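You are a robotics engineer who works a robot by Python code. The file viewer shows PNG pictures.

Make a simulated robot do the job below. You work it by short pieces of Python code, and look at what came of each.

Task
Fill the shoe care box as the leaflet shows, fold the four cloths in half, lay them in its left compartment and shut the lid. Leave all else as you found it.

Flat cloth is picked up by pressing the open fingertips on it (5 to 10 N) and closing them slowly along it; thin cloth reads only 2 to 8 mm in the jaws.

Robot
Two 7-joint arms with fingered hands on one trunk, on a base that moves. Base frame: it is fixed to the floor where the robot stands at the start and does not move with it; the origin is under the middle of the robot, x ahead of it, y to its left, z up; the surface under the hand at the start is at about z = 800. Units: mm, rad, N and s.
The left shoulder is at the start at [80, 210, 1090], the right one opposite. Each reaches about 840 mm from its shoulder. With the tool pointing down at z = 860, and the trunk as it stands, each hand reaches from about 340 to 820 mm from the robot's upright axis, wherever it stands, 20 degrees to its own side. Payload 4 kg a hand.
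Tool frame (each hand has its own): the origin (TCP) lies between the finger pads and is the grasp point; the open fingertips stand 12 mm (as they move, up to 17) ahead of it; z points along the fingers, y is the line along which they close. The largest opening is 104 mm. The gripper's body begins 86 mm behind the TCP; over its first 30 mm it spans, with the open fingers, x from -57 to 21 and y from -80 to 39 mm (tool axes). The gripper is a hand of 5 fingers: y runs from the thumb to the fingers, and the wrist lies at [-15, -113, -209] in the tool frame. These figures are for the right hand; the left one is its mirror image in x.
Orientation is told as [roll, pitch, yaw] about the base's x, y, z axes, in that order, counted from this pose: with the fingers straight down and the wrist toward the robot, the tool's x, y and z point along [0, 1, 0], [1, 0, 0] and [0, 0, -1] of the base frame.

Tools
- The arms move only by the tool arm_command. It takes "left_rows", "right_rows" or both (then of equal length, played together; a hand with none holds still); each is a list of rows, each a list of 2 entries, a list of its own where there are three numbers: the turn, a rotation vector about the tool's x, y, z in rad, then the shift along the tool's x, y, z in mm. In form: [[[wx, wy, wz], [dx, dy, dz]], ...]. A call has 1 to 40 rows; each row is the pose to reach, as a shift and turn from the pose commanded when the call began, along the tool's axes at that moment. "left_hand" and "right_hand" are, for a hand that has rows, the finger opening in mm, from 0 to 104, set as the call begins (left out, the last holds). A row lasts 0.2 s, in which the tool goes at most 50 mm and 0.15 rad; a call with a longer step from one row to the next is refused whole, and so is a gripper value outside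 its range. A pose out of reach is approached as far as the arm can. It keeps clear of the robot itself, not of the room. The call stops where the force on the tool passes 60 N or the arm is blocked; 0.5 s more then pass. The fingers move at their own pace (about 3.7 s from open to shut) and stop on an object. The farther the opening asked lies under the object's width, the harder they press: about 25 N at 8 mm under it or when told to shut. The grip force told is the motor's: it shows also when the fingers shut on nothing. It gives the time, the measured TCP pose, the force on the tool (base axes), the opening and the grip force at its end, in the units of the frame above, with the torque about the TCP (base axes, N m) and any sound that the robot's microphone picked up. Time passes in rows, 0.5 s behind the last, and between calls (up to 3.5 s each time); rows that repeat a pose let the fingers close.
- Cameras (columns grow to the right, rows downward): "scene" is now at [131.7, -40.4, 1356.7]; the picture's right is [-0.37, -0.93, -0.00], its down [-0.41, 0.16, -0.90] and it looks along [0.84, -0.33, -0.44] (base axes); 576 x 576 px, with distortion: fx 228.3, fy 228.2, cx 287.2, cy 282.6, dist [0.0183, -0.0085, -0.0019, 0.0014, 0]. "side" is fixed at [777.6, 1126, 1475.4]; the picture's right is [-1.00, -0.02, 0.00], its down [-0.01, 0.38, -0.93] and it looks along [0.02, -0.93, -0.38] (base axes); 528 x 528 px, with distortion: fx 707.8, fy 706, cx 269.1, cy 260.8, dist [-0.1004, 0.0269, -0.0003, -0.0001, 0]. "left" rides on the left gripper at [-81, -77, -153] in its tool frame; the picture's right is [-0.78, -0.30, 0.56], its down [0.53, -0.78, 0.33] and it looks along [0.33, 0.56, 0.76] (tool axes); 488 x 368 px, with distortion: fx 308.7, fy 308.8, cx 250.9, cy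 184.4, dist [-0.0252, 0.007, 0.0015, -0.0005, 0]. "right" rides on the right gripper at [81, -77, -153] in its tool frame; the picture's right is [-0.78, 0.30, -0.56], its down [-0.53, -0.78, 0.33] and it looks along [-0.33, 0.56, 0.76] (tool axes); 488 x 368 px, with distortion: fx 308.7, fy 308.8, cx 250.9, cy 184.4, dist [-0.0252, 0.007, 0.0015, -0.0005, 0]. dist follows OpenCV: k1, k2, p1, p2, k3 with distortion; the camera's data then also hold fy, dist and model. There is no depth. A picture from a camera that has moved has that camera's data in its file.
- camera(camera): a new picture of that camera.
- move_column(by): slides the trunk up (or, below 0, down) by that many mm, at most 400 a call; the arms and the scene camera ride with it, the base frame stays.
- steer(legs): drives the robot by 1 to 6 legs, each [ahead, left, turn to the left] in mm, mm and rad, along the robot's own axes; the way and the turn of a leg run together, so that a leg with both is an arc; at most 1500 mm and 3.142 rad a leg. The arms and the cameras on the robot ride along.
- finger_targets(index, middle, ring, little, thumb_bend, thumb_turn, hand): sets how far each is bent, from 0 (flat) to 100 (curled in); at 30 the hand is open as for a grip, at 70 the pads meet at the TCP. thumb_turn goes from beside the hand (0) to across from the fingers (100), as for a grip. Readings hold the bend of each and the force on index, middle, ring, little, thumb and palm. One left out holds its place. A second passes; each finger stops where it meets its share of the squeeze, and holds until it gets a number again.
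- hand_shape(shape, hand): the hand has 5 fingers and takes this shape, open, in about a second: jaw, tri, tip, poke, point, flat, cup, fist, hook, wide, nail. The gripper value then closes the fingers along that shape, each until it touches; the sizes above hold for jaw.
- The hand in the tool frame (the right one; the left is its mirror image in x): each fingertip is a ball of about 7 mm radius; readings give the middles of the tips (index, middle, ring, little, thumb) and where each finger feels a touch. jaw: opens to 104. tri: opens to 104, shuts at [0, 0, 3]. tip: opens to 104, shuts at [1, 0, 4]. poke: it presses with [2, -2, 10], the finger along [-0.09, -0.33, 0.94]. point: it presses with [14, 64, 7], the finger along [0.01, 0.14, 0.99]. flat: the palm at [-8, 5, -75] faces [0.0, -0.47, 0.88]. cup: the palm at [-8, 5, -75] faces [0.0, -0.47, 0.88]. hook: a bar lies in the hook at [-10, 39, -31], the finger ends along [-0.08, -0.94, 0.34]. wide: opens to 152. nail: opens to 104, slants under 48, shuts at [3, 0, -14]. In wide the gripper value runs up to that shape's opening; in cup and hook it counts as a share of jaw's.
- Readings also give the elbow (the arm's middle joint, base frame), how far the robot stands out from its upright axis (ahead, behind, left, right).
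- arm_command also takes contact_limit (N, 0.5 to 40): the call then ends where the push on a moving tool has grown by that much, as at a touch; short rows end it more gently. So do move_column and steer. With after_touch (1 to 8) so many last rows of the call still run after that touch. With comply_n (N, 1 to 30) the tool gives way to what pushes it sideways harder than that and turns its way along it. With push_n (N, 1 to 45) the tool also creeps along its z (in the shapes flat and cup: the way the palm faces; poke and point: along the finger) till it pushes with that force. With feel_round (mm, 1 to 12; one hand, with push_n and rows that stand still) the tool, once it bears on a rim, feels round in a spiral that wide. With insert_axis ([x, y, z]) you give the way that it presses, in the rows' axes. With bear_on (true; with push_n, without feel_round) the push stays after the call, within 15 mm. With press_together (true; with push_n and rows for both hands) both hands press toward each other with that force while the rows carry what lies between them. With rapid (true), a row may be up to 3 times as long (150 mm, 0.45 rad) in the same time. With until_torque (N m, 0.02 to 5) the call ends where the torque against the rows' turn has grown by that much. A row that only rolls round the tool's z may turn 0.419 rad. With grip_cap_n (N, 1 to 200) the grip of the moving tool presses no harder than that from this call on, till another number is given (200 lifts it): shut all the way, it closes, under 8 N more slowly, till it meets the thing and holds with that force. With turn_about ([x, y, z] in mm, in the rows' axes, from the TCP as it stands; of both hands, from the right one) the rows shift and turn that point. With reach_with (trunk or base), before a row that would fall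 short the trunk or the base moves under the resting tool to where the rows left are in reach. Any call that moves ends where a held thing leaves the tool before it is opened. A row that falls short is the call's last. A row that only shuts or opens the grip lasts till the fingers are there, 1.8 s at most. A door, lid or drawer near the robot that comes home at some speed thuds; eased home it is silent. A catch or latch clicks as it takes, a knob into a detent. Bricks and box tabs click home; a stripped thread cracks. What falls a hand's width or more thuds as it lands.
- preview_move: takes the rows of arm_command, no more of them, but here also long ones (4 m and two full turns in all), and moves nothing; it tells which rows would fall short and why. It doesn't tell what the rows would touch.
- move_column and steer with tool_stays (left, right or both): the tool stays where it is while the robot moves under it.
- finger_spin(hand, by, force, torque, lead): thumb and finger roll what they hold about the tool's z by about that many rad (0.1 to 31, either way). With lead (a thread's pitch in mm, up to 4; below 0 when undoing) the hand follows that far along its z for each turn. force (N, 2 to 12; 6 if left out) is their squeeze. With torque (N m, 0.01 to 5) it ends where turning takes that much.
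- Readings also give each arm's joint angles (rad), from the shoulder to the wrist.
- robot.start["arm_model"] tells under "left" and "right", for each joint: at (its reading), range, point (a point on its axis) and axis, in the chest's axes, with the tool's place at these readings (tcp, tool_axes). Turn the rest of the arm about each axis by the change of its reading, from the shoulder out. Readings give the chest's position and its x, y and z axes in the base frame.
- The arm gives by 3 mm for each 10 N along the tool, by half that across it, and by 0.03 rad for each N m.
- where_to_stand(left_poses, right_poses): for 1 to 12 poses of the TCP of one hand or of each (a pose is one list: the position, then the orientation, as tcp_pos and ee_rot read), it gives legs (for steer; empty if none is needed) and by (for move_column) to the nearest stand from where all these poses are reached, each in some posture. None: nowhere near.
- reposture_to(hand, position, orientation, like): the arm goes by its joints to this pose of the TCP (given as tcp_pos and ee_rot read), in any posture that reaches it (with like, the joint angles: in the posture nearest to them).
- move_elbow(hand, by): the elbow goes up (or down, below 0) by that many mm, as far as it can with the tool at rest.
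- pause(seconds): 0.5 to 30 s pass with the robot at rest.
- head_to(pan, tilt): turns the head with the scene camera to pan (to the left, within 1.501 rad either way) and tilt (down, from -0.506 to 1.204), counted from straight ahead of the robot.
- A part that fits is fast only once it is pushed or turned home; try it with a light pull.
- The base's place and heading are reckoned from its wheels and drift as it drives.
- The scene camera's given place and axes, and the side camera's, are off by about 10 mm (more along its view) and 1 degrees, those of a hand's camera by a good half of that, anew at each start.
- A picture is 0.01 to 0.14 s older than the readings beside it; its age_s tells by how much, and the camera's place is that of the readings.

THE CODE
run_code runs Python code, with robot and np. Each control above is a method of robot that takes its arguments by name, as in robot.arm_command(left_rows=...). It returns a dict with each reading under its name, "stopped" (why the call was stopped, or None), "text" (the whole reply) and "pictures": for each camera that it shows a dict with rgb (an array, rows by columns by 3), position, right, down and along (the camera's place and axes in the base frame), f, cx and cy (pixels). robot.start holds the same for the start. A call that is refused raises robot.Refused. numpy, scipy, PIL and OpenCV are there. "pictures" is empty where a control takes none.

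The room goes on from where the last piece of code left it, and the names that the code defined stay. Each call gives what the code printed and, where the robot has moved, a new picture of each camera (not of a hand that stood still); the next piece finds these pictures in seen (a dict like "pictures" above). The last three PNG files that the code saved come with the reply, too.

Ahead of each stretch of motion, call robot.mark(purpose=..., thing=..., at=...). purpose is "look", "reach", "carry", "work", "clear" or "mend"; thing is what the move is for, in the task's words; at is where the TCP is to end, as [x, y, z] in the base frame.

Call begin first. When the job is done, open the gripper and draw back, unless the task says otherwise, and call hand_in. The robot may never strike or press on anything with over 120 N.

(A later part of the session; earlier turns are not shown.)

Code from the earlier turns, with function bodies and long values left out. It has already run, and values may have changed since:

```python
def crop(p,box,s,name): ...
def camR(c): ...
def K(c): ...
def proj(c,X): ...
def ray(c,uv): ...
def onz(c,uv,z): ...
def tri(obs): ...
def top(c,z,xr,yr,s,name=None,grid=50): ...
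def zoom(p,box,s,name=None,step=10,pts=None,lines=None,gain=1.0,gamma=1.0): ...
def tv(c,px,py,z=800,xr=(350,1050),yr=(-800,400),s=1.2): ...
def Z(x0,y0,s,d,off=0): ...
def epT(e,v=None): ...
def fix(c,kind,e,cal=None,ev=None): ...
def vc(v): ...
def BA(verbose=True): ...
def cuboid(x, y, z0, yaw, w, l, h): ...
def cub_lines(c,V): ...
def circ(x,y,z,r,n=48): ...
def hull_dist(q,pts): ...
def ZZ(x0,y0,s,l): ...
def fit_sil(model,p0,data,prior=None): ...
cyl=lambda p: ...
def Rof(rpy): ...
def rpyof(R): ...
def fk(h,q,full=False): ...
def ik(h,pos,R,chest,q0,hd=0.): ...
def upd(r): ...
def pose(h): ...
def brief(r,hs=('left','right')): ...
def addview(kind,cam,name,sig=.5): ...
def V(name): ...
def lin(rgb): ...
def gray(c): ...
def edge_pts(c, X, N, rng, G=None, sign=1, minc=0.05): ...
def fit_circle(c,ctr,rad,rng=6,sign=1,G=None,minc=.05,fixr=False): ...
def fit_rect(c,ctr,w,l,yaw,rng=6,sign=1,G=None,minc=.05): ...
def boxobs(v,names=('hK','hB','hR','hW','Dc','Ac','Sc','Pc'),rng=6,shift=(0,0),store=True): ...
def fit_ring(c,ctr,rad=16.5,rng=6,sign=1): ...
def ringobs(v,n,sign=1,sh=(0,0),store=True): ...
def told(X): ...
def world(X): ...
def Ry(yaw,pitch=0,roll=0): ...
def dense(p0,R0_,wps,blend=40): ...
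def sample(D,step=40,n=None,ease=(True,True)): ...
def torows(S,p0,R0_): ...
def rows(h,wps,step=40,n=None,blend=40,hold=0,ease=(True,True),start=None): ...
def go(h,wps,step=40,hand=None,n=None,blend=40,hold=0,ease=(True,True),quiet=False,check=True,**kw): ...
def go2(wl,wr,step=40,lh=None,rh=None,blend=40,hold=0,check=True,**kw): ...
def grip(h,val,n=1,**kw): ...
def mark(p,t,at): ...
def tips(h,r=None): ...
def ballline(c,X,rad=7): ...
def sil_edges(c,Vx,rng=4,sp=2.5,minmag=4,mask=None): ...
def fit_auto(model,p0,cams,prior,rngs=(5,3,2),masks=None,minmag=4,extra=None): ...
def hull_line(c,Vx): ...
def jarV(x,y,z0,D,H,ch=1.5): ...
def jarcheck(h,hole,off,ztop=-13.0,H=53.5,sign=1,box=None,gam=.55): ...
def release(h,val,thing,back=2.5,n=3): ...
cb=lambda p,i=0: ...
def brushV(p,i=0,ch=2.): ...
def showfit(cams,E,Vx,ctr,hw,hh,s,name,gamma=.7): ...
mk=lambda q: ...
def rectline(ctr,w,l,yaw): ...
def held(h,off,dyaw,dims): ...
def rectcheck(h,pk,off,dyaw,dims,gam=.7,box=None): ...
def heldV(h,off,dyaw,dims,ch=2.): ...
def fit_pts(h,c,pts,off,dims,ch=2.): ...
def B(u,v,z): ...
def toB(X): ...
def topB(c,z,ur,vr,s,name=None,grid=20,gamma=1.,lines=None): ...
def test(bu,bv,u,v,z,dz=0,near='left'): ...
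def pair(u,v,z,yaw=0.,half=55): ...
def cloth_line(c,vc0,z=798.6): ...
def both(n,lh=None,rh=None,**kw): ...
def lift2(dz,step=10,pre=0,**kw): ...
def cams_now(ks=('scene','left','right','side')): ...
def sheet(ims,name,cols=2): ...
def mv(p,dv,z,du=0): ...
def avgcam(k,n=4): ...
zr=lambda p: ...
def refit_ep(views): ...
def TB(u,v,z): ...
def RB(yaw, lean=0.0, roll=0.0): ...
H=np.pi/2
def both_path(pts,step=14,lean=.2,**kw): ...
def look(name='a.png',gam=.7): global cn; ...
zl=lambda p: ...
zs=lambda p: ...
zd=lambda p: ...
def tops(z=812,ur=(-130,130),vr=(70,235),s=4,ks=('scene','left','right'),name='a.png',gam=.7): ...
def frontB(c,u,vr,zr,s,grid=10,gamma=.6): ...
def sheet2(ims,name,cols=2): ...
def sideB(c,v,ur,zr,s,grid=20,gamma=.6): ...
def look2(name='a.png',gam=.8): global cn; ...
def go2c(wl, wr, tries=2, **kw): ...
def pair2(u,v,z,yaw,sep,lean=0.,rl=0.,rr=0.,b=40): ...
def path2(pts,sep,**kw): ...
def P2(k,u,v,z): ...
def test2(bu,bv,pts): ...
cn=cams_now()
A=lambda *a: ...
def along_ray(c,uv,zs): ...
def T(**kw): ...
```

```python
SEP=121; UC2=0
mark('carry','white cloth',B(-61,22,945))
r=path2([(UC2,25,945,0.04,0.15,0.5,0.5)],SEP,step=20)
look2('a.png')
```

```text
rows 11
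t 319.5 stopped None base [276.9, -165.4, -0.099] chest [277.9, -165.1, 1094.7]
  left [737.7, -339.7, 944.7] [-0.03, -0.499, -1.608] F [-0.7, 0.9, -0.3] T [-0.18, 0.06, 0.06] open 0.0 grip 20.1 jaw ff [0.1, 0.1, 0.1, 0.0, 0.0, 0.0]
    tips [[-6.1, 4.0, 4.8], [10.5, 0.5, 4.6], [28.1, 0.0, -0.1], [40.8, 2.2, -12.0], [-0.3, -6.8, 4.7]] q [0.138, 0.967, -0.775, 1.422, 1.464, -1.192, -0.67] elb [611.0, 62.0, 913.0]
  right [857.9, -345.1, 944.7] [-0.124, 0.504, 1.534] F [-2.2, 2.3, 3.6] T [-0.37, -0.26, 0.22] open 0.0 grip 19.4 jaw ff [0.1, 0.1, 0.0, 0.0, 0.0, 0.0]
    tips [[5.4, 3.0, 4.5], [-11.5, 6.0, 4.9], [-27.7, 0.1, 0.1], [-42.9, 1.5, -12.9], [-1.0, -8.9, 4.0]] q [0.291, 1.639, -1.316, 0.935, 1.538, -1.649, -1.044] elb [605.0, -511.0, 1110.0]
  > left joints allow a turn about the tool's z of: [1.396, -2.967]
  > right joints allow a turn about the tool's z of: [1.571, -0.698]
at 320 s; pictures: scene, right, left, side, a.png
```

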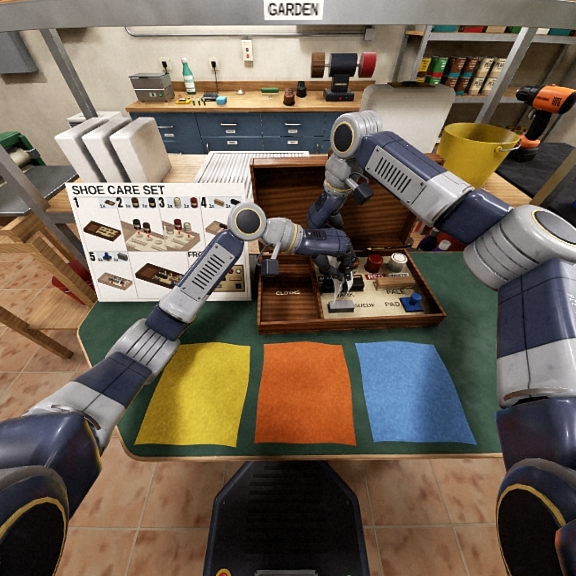

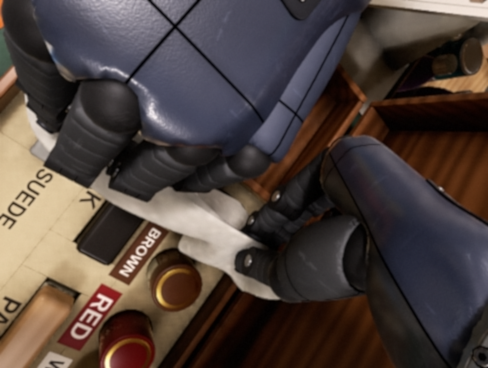

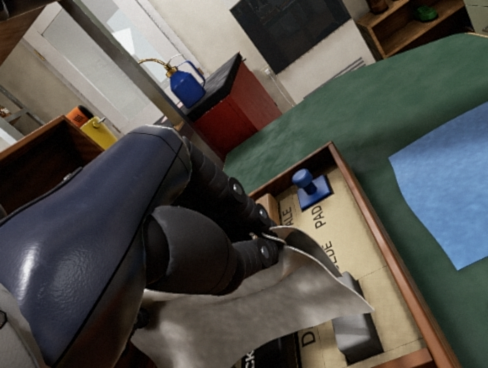

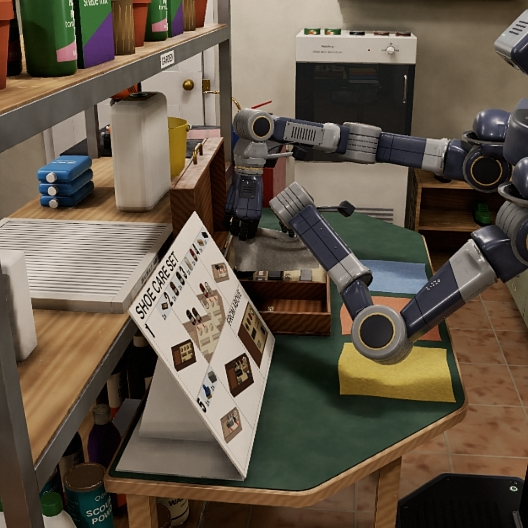

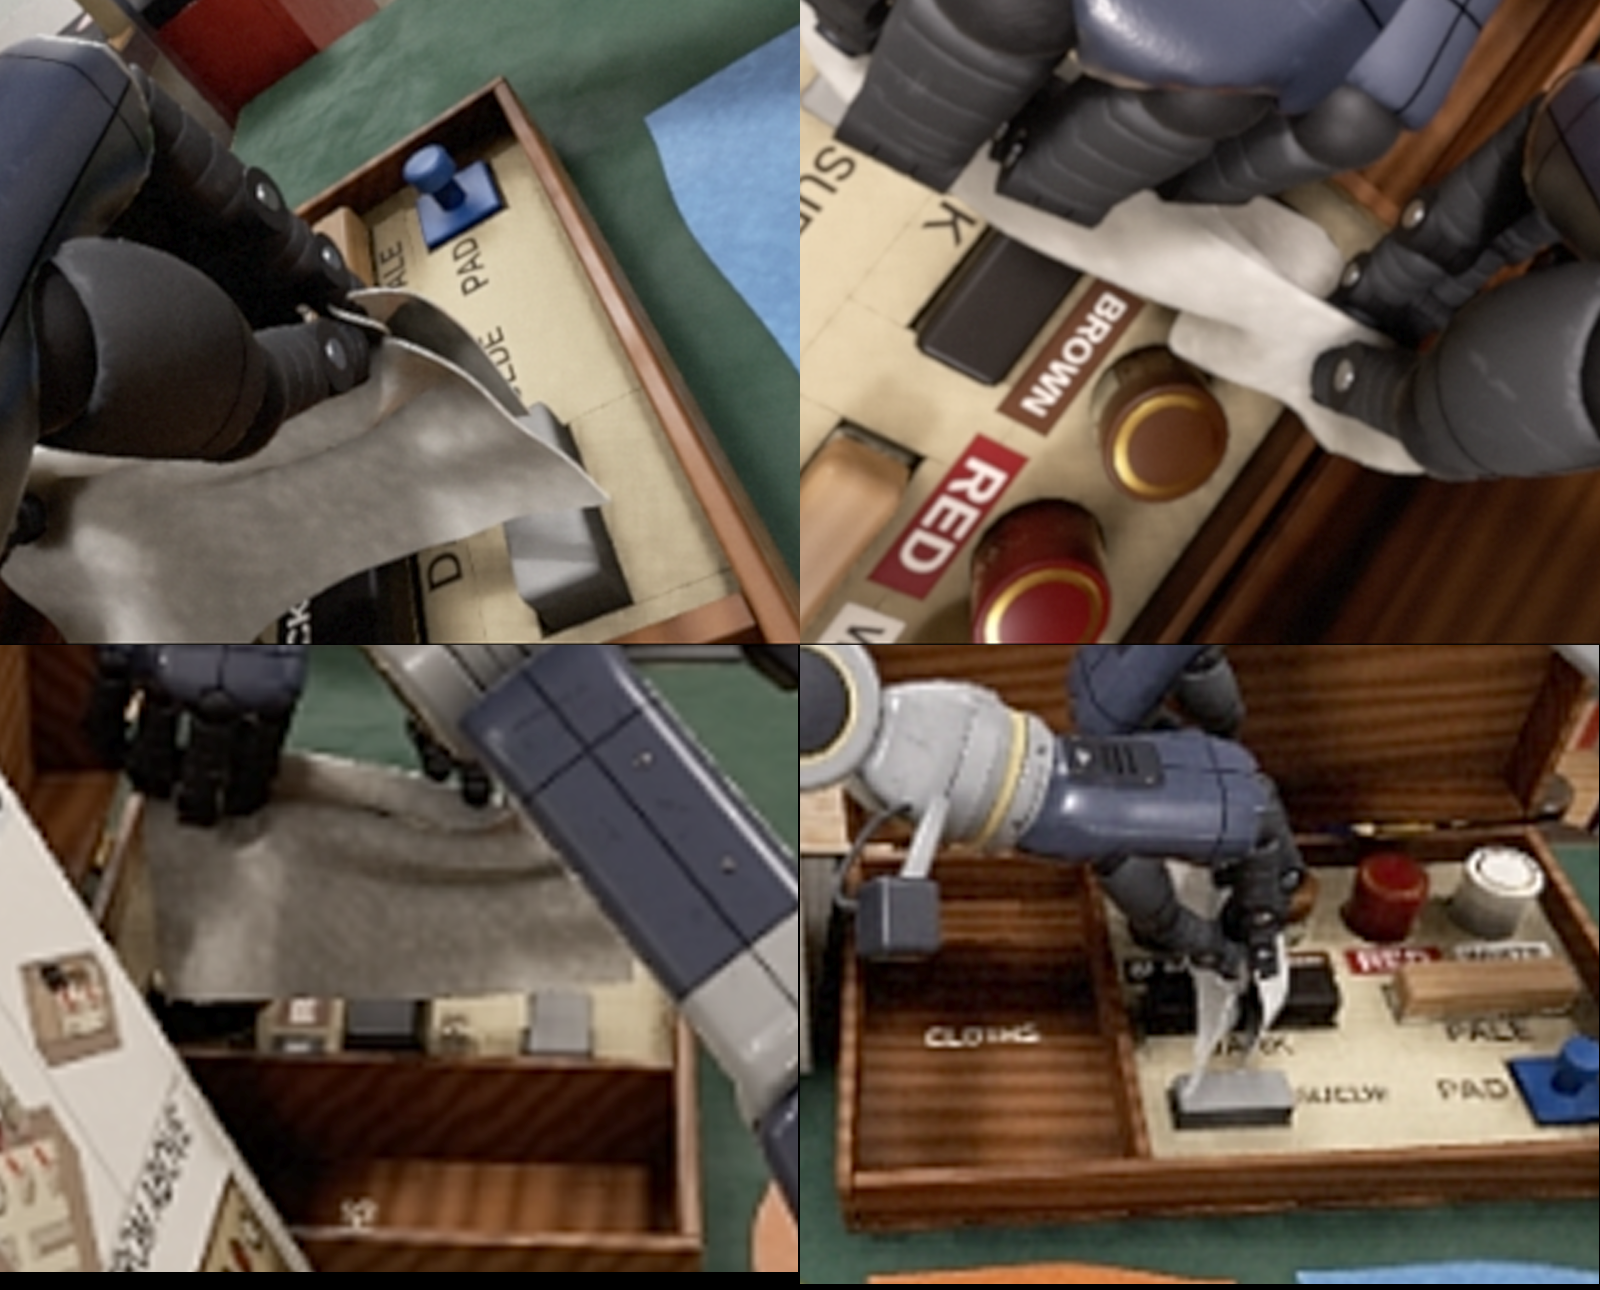

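```python
mark('carry','white cloth',B(-61,100,878))
r=path2([(UC2,32,910,0.04,0.15,0.45,0.5,20),(UC2,62,890,0.04,0.15,0.38,0.45,20),(UC2,102,878,0.04,0.15,0.3,0.4)],SEP,step=16)
look('a.png')
```

```text
rows 10
t 322.3 stopped None base [276.9, -165.4, -0.099] chest [277.9, -164.6, 1095.0]
  left [743.8, -263.4, 878.0] [-0.01, -0.304, -1.611] F [-1.8, -1.8, 0.6] T [0.18, -0.39, -0.05] open 0.0 grip 19.6 jaw ff [0.1, 0.0, 0.0, 0.0, 0.1, 0.1]
    tips [[-6.1, 4.0, 4.8], [11.9, 0.9, 5.3], [28.1, 0.0, -0.1], [40.8, 2.2, -12.0], [-0.3, -6.8, 4.7]] q [0.312, 0.894, -0.862, 1.482, 1.388, -1.34, -0.735] elb [590.1, 102.0, 897.0]
  right [865.2, -268.0, 878.2] [-0.134, 0.408, 1.532] F [-0.3, 0.2, 3.0] T [-0.21, -0.11, 0.15] open 0.0 grip 20.1 jaw ff [0.0, 0.0, 0.1, 0.1, 0.0, 0.0]
    tips [[5.4, 3.0, 4.5], [-11.5, 6.0, 4.9], [-27.7, 0.1, 0.1], [-42.9, 1.5, -12.9], [-1.0, -8.9, 4.0]] q [0.173, 1.506, -1.34, 0.909, 1.497, -1.475, -0.972] elb [618.0, -478.0, 1071.0]
  > left joints allow a turn about the tool's z of: [1.222, -2.094]
  > right joints allow a turn about the tool's z of: [1.396, -0.698]
at 322 s; pictures: scene, right, left, side, a.png
```

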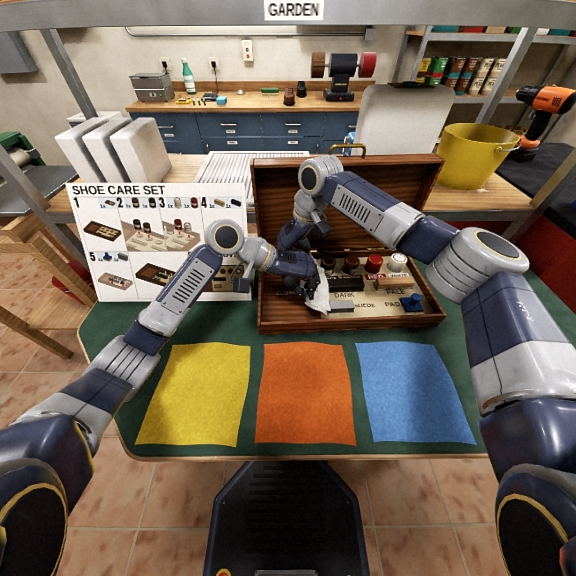

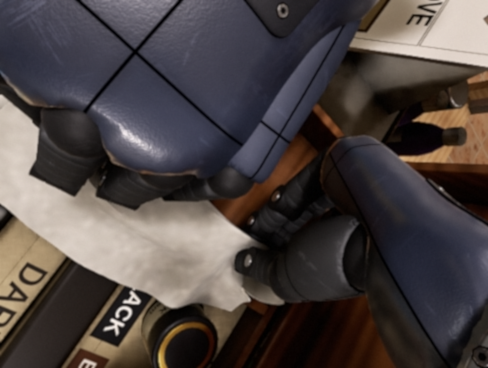

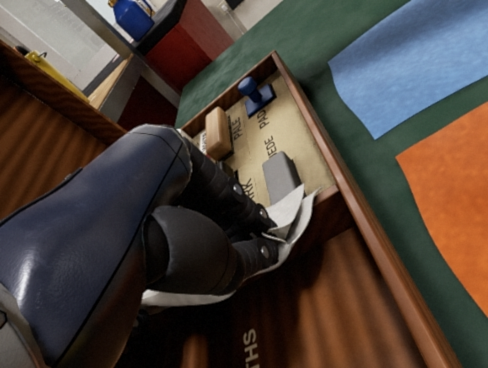

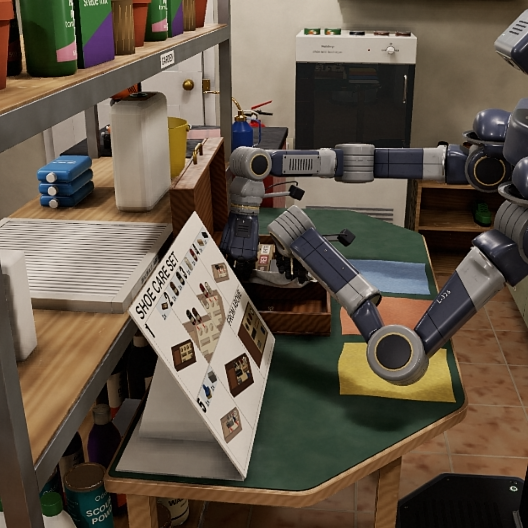

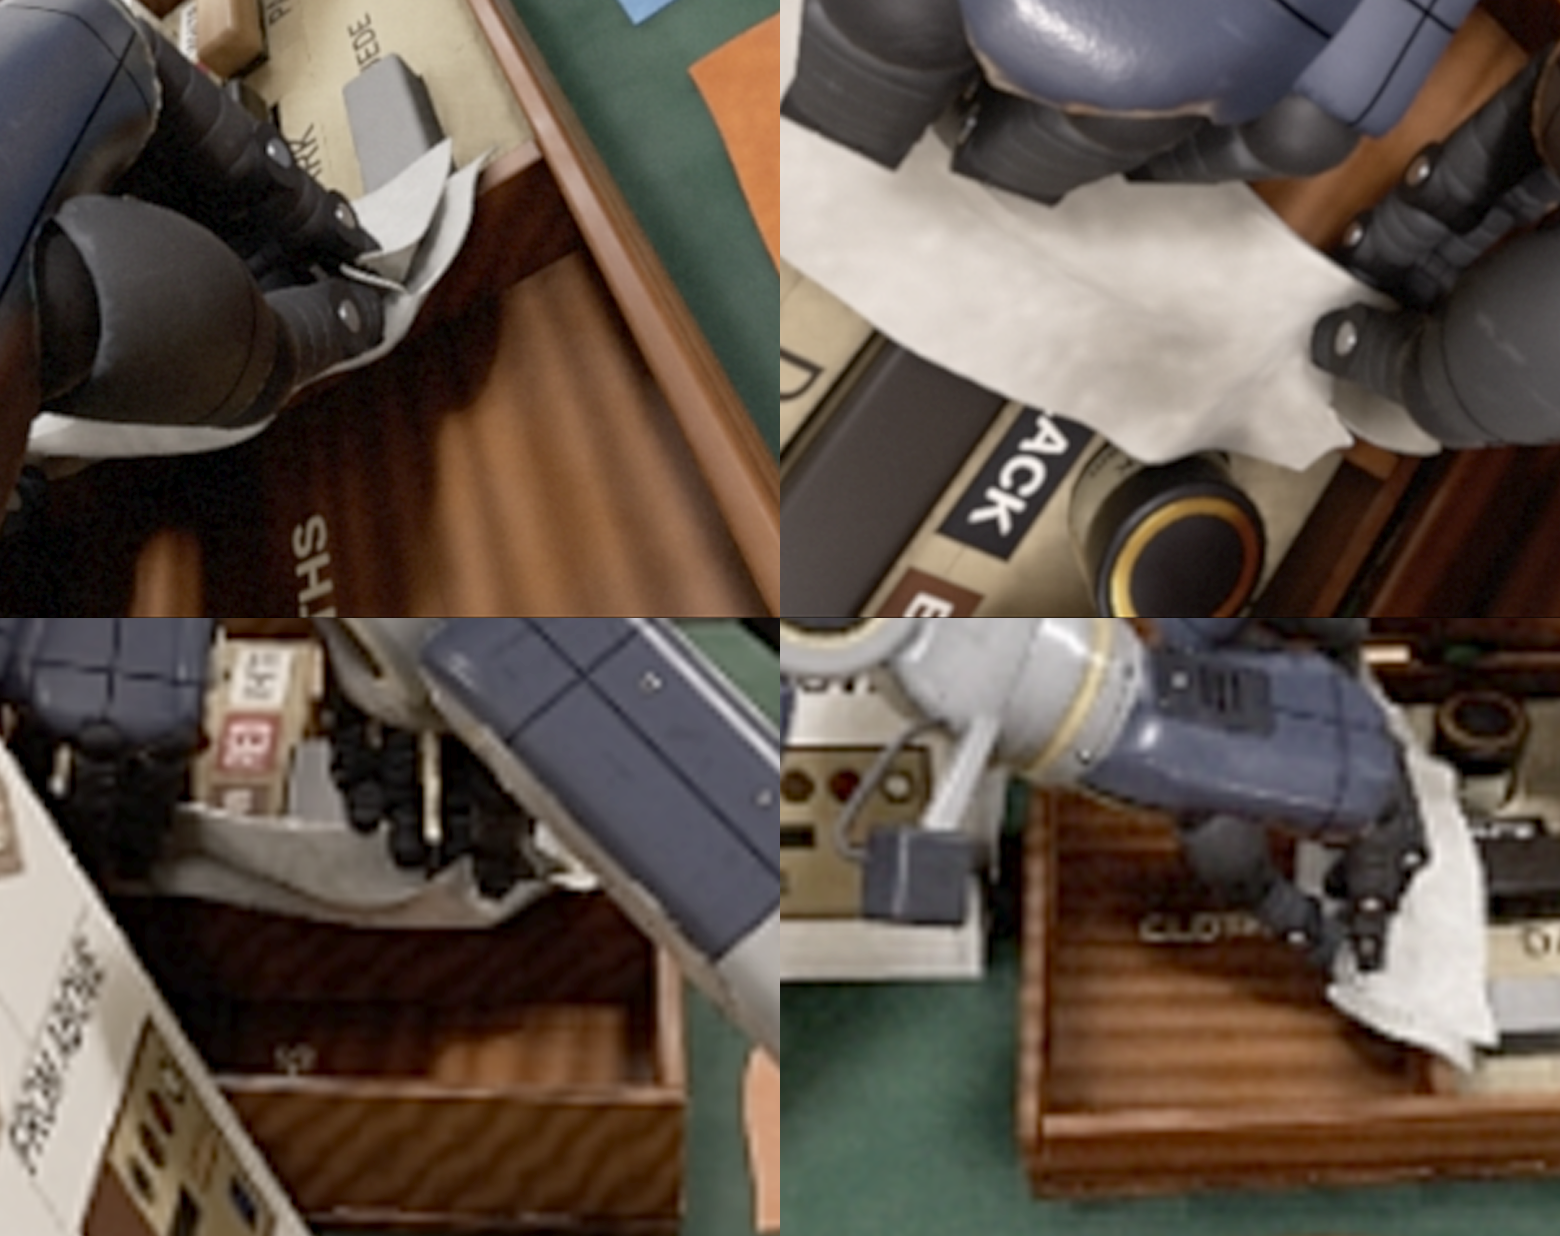

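```python
mark('carry','white cloth',B(-60,148,830))
r=path2([(UC2,124,852,0.04,0.15,0.2,0.35,15),(UC2,150,830,0.04,0.15,0.1,0.3)],SEP,step=14,contact_limit=7)
look('a.png'); tops(z=815,name='b.png')
for h in ('left','right'):
    p,R=pose(h); print(h,toB(world(p)))
```

```text
rows 8
t 325.6 stopped None base [276.9, -165.4, -0.099] chest [277.9, -164.6, 1094.2]
  left [748.1, -214.9, 829.9] [-0.002, -0.094, -1.611] F [-0.4, -1.3, 0.2] T [0.18, -0.12, -0.03] open 0.0 grip 19.5 jaw ff [0.0, 0.1, 0.0, 0.0, 0.0, 0.0]
    tips [[-6.1, 4.0, 4.8], [11.9, 0.9, 5.3], [28.1, 0.0, -0.1], [40.8, 2.2, -12.0], [-0.5, -5.5, 3.3]] q [0.391, 0.901, -0.965, 1.484, 1.293, -1.431, -0.745] elb [586.0, 120.0, 899.0]
  right [868.7, -221.0, 830.0] [-0.143, 0.307, 1.529] F [-1.0, 0.8, 2.1] T [-0.16, -0.25, 0.07] open 0.0 grip 20.0 jaw ff [0.0, 0.0, 0.1, 0.0, 0.0, 0.0]
    tips [[5.4, 3.0, 4.5], [-11.5, 6.0, 4.9], [-27.7, 0.1, 0.1], [-42.9, 1.5, -12.9], [-1.0, -8.9, 4.0]] q [0.11, 1.412, -1.354, 0.869, 1.501, -1.323, -0.974] elb [620.0, -459.0, 1043.0]
  > left joints allow a turn about the tool's z of: [1.047, -2.094]
  > right joints allow a turn about the tool's z of: [1.222, -0.524]
left [-60.3 148.4 829.9]
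right [ 60.4 152.4 830. ]
at 326 s; pictures: scene, right, left, side, a.png, b.png
```

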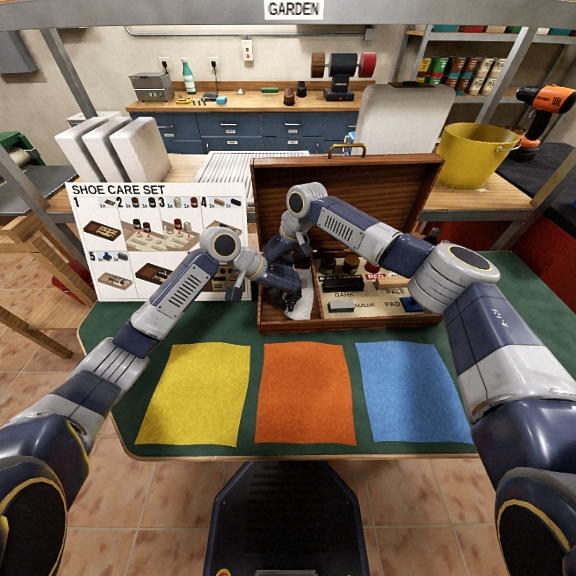

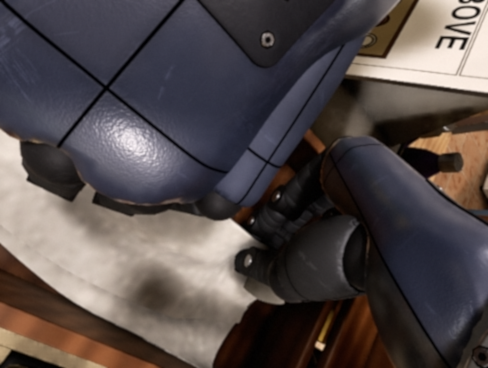

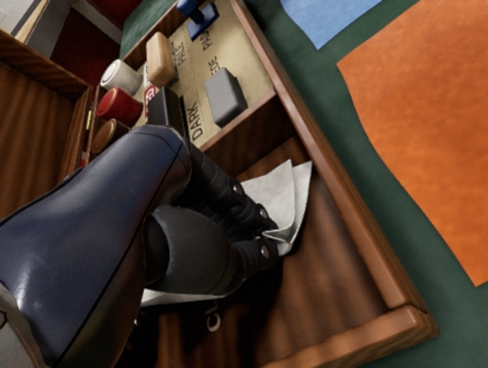

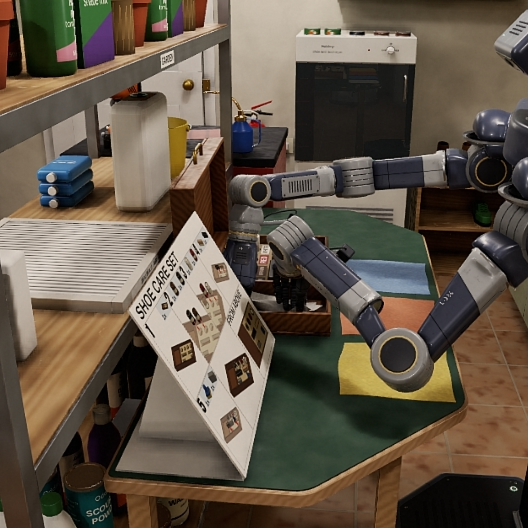

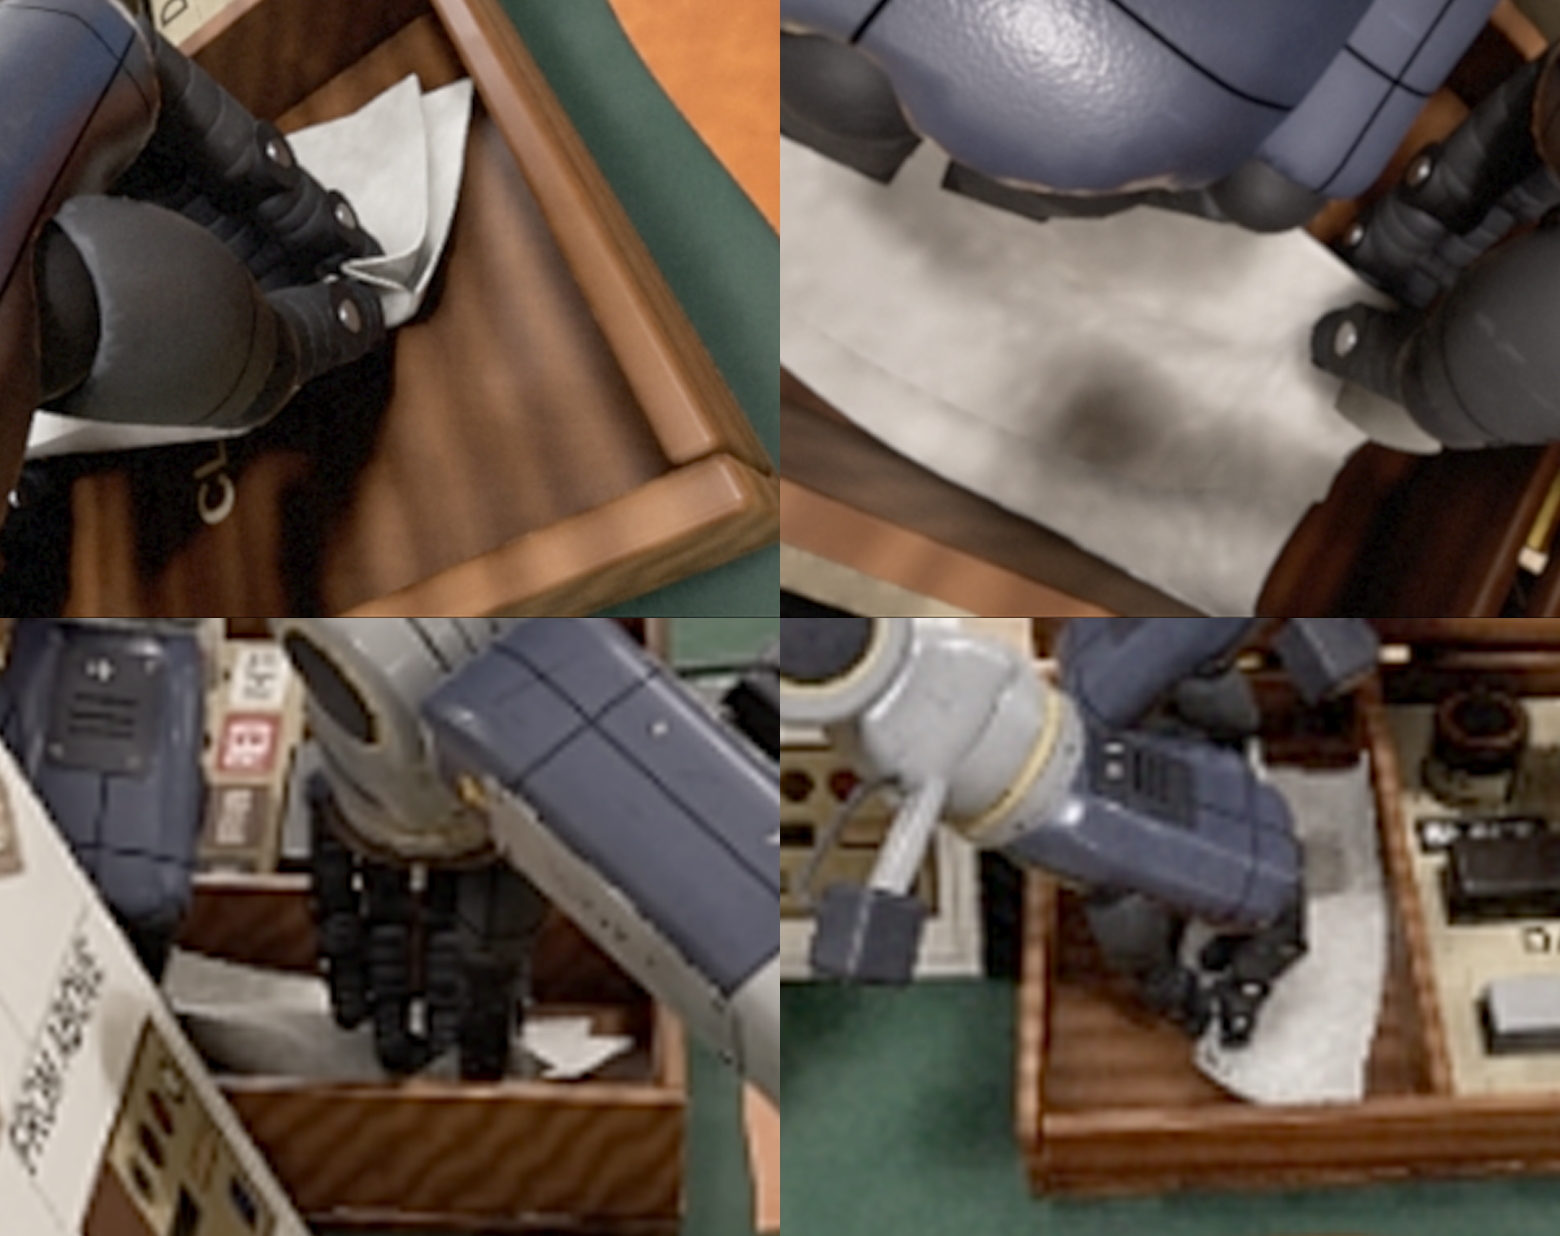

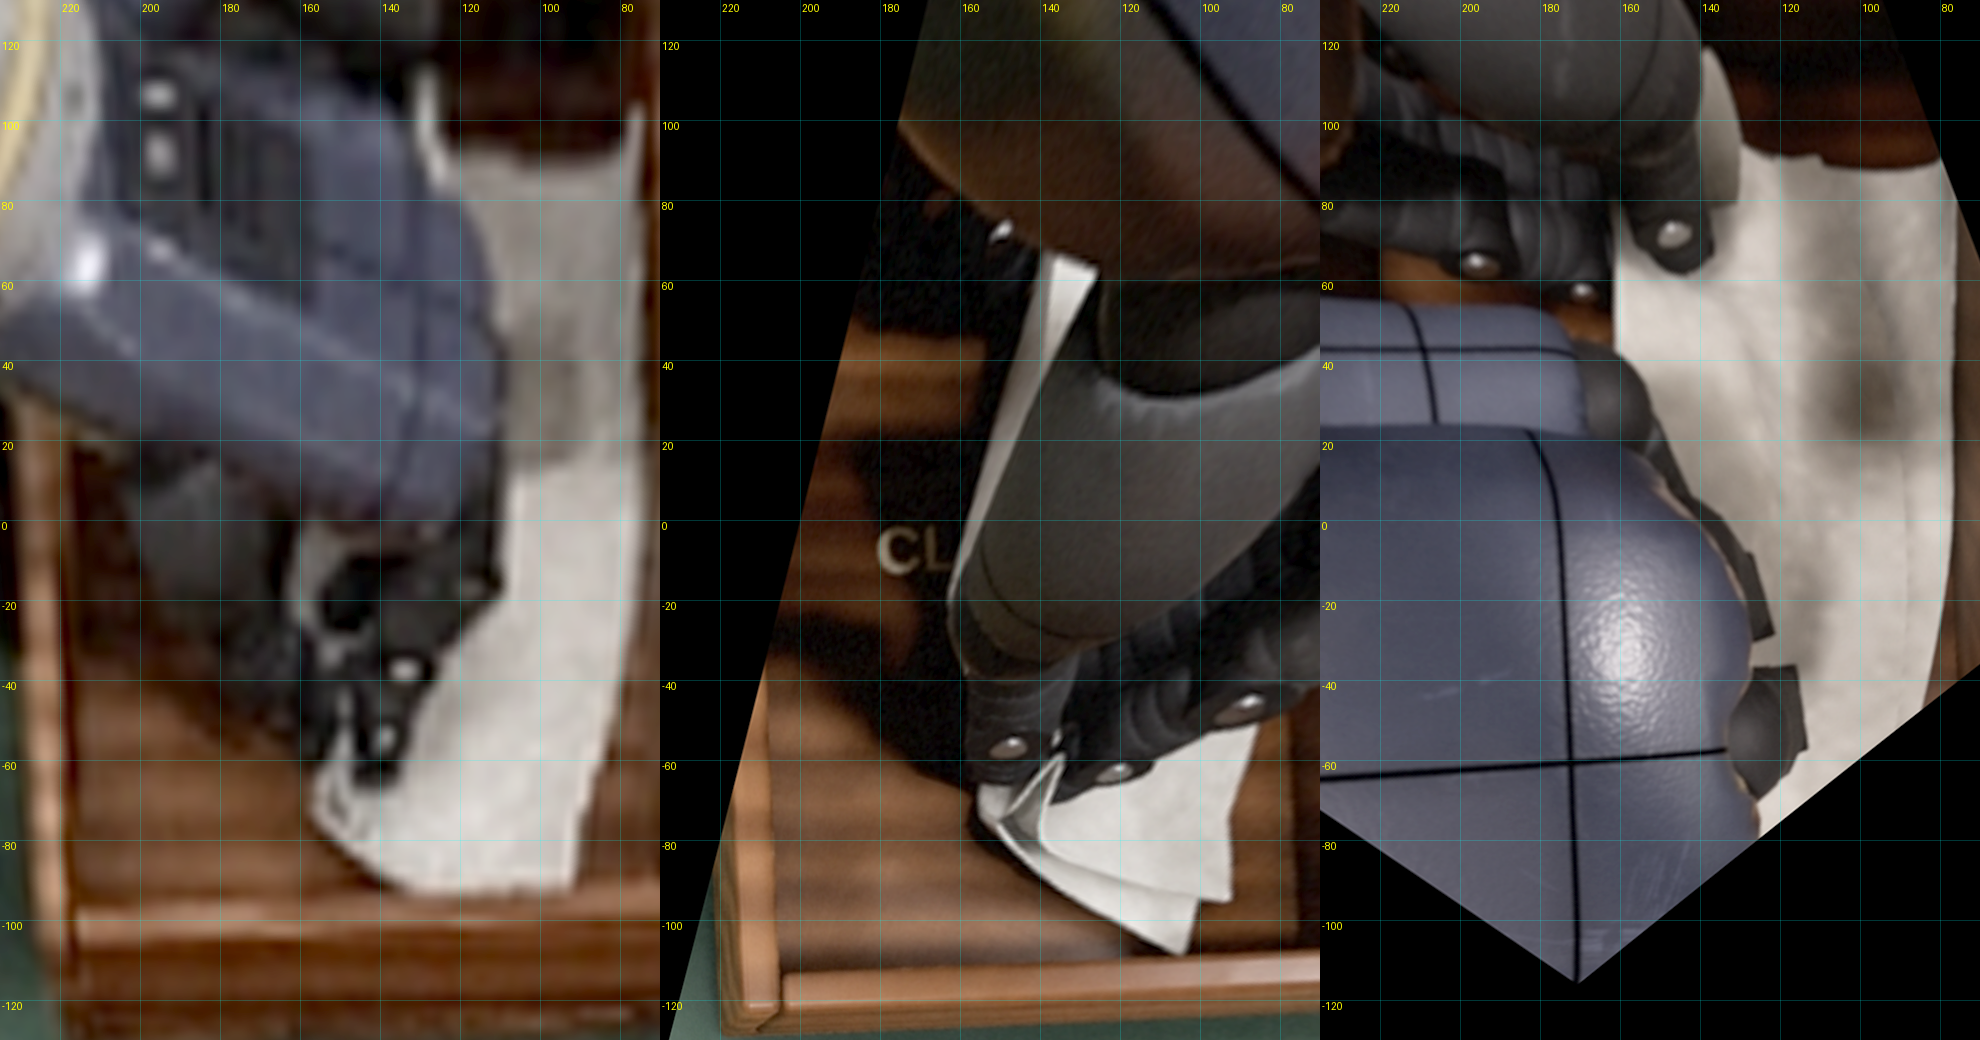

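```python
r=path2([(UC2+6,156,828,0.04,0.15,0.1,0.2)],SEP,step=8,contact_limit=7)
mark('clear','white cloth',B(-54,154,830))
r=both(4,lh=16,rh=16)
look('a.png'); tops(z=815,name='b.png')
for h in ('left','right'):
    p,R=pose(h); print(h,toB(world(p)))
```

```text
rows 7
t 327.4 stopped None base [276.9, -165.4, -0.099] chest [277.9, -164.5, 1094.2]
  left [753.8, -210.9, 828.2] [-0.004, -0.103, -1.618] F [-1.6, -1.3, 0.2] T [0.18, -0.3, 0.03] open 0.0 grip 19.9 jaw ff [0.0, 0.0, 0.0, 0.1, 0.0, 0.0]
    tips [[-6.1, 4.0, 4.8], [11.9, 0.9, 5.3], [28.1, 0.0, -0.1], [40.8, 2.2, -12.0], [-0.5, -5.5, 3.3]] q [0.394, 0.902, -0.955, 1.457, 1.309, -1.435, -0.78] elb [586.0, 121.0, 899.0]
  right [875.2, -215.4, 827.7] [-0.138, 0.208, 1.531] F [-0.2, 1.0, 2.6] T [-0.28, -0.01, 0.1] open 0.0 grip 20.1 jaw ff [0.0, 0.0, 0.0, 0.1, 0.1, 0.0]
    tips [[5.4, 3.0, 4.5], [-11.5, 6.0, 4.9], [-27.7, 0.1, 0.1], [-42.9, 1.5, -12.9], [-1.0, -8.9, 4.0]] q [0.129, 1.377, -1.3, 0.846, 1.541, -1.288, -1.035] elb [617.0, -464.0, 1031.0]
  > left joints allow a turn about the tool's z of: [1.222, -2.094]
  > right joints allow a turn about the tool's z of: [1.396, -0.524]
t 329.2 stopped None base [276.9, -165.4, -0.099] chest [277.9, -164.5, 1094.2]
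  left [753.7, -211.0, 828.3] [-0.004, -0.103, -1.62] F [-1.7, -1.4, 0.2] T [0.2, -0.3, 0.02] open 13.8 grip 0.0 jaw ff [0.1, 0.0, 0.0, 0.0, 0.1, 0.0]
    tips [[-6.5, 14.9, 3.5], [11.5, 14.8, 4.2], [27.2, 15.0, -0.4], [41.7, 17.1, -12.2], [-0.1, -14.8, 3.3]] q [0.394, 0.902, -0.955, 1.457, 1.309, -1.435, -0.78] elb [586.0, 121.0, 899.0]
  right [875.1, -215.4, 827.6] [-0.138, 0.208, 1.529] F [-0.1, 1.0, 2.4] T [-0.26, 0.0, 0.1] open 17.8 grip 0.0 jaw ff [0.0, 0.0, 0.0, 0.0, 0.1, 0.0]
    tips [[5.7, 15.2, 4.6], [-10.6, 15.3, 4.5], [-28.6, 15.2, 0.1], [-41.5, 17.0, -12.0], [0.3, -15.5, 3.0]] q [0.129, 1.377, -1.3, 0.846, 1.541, -1.288, -1.033] elb [617.0, -464.0, 1031.0]
  > left joints allow a turn about the tool's z of: [1.222, -2.094]
  > right joints allow a turn about the tool's z of: [1.396, -0.524]
left [-55.  152.7 828.3]
right [ 66.3 158.5 827.6]
at 329 s; pictures: scene, right, left, side, a.png, b.png
```

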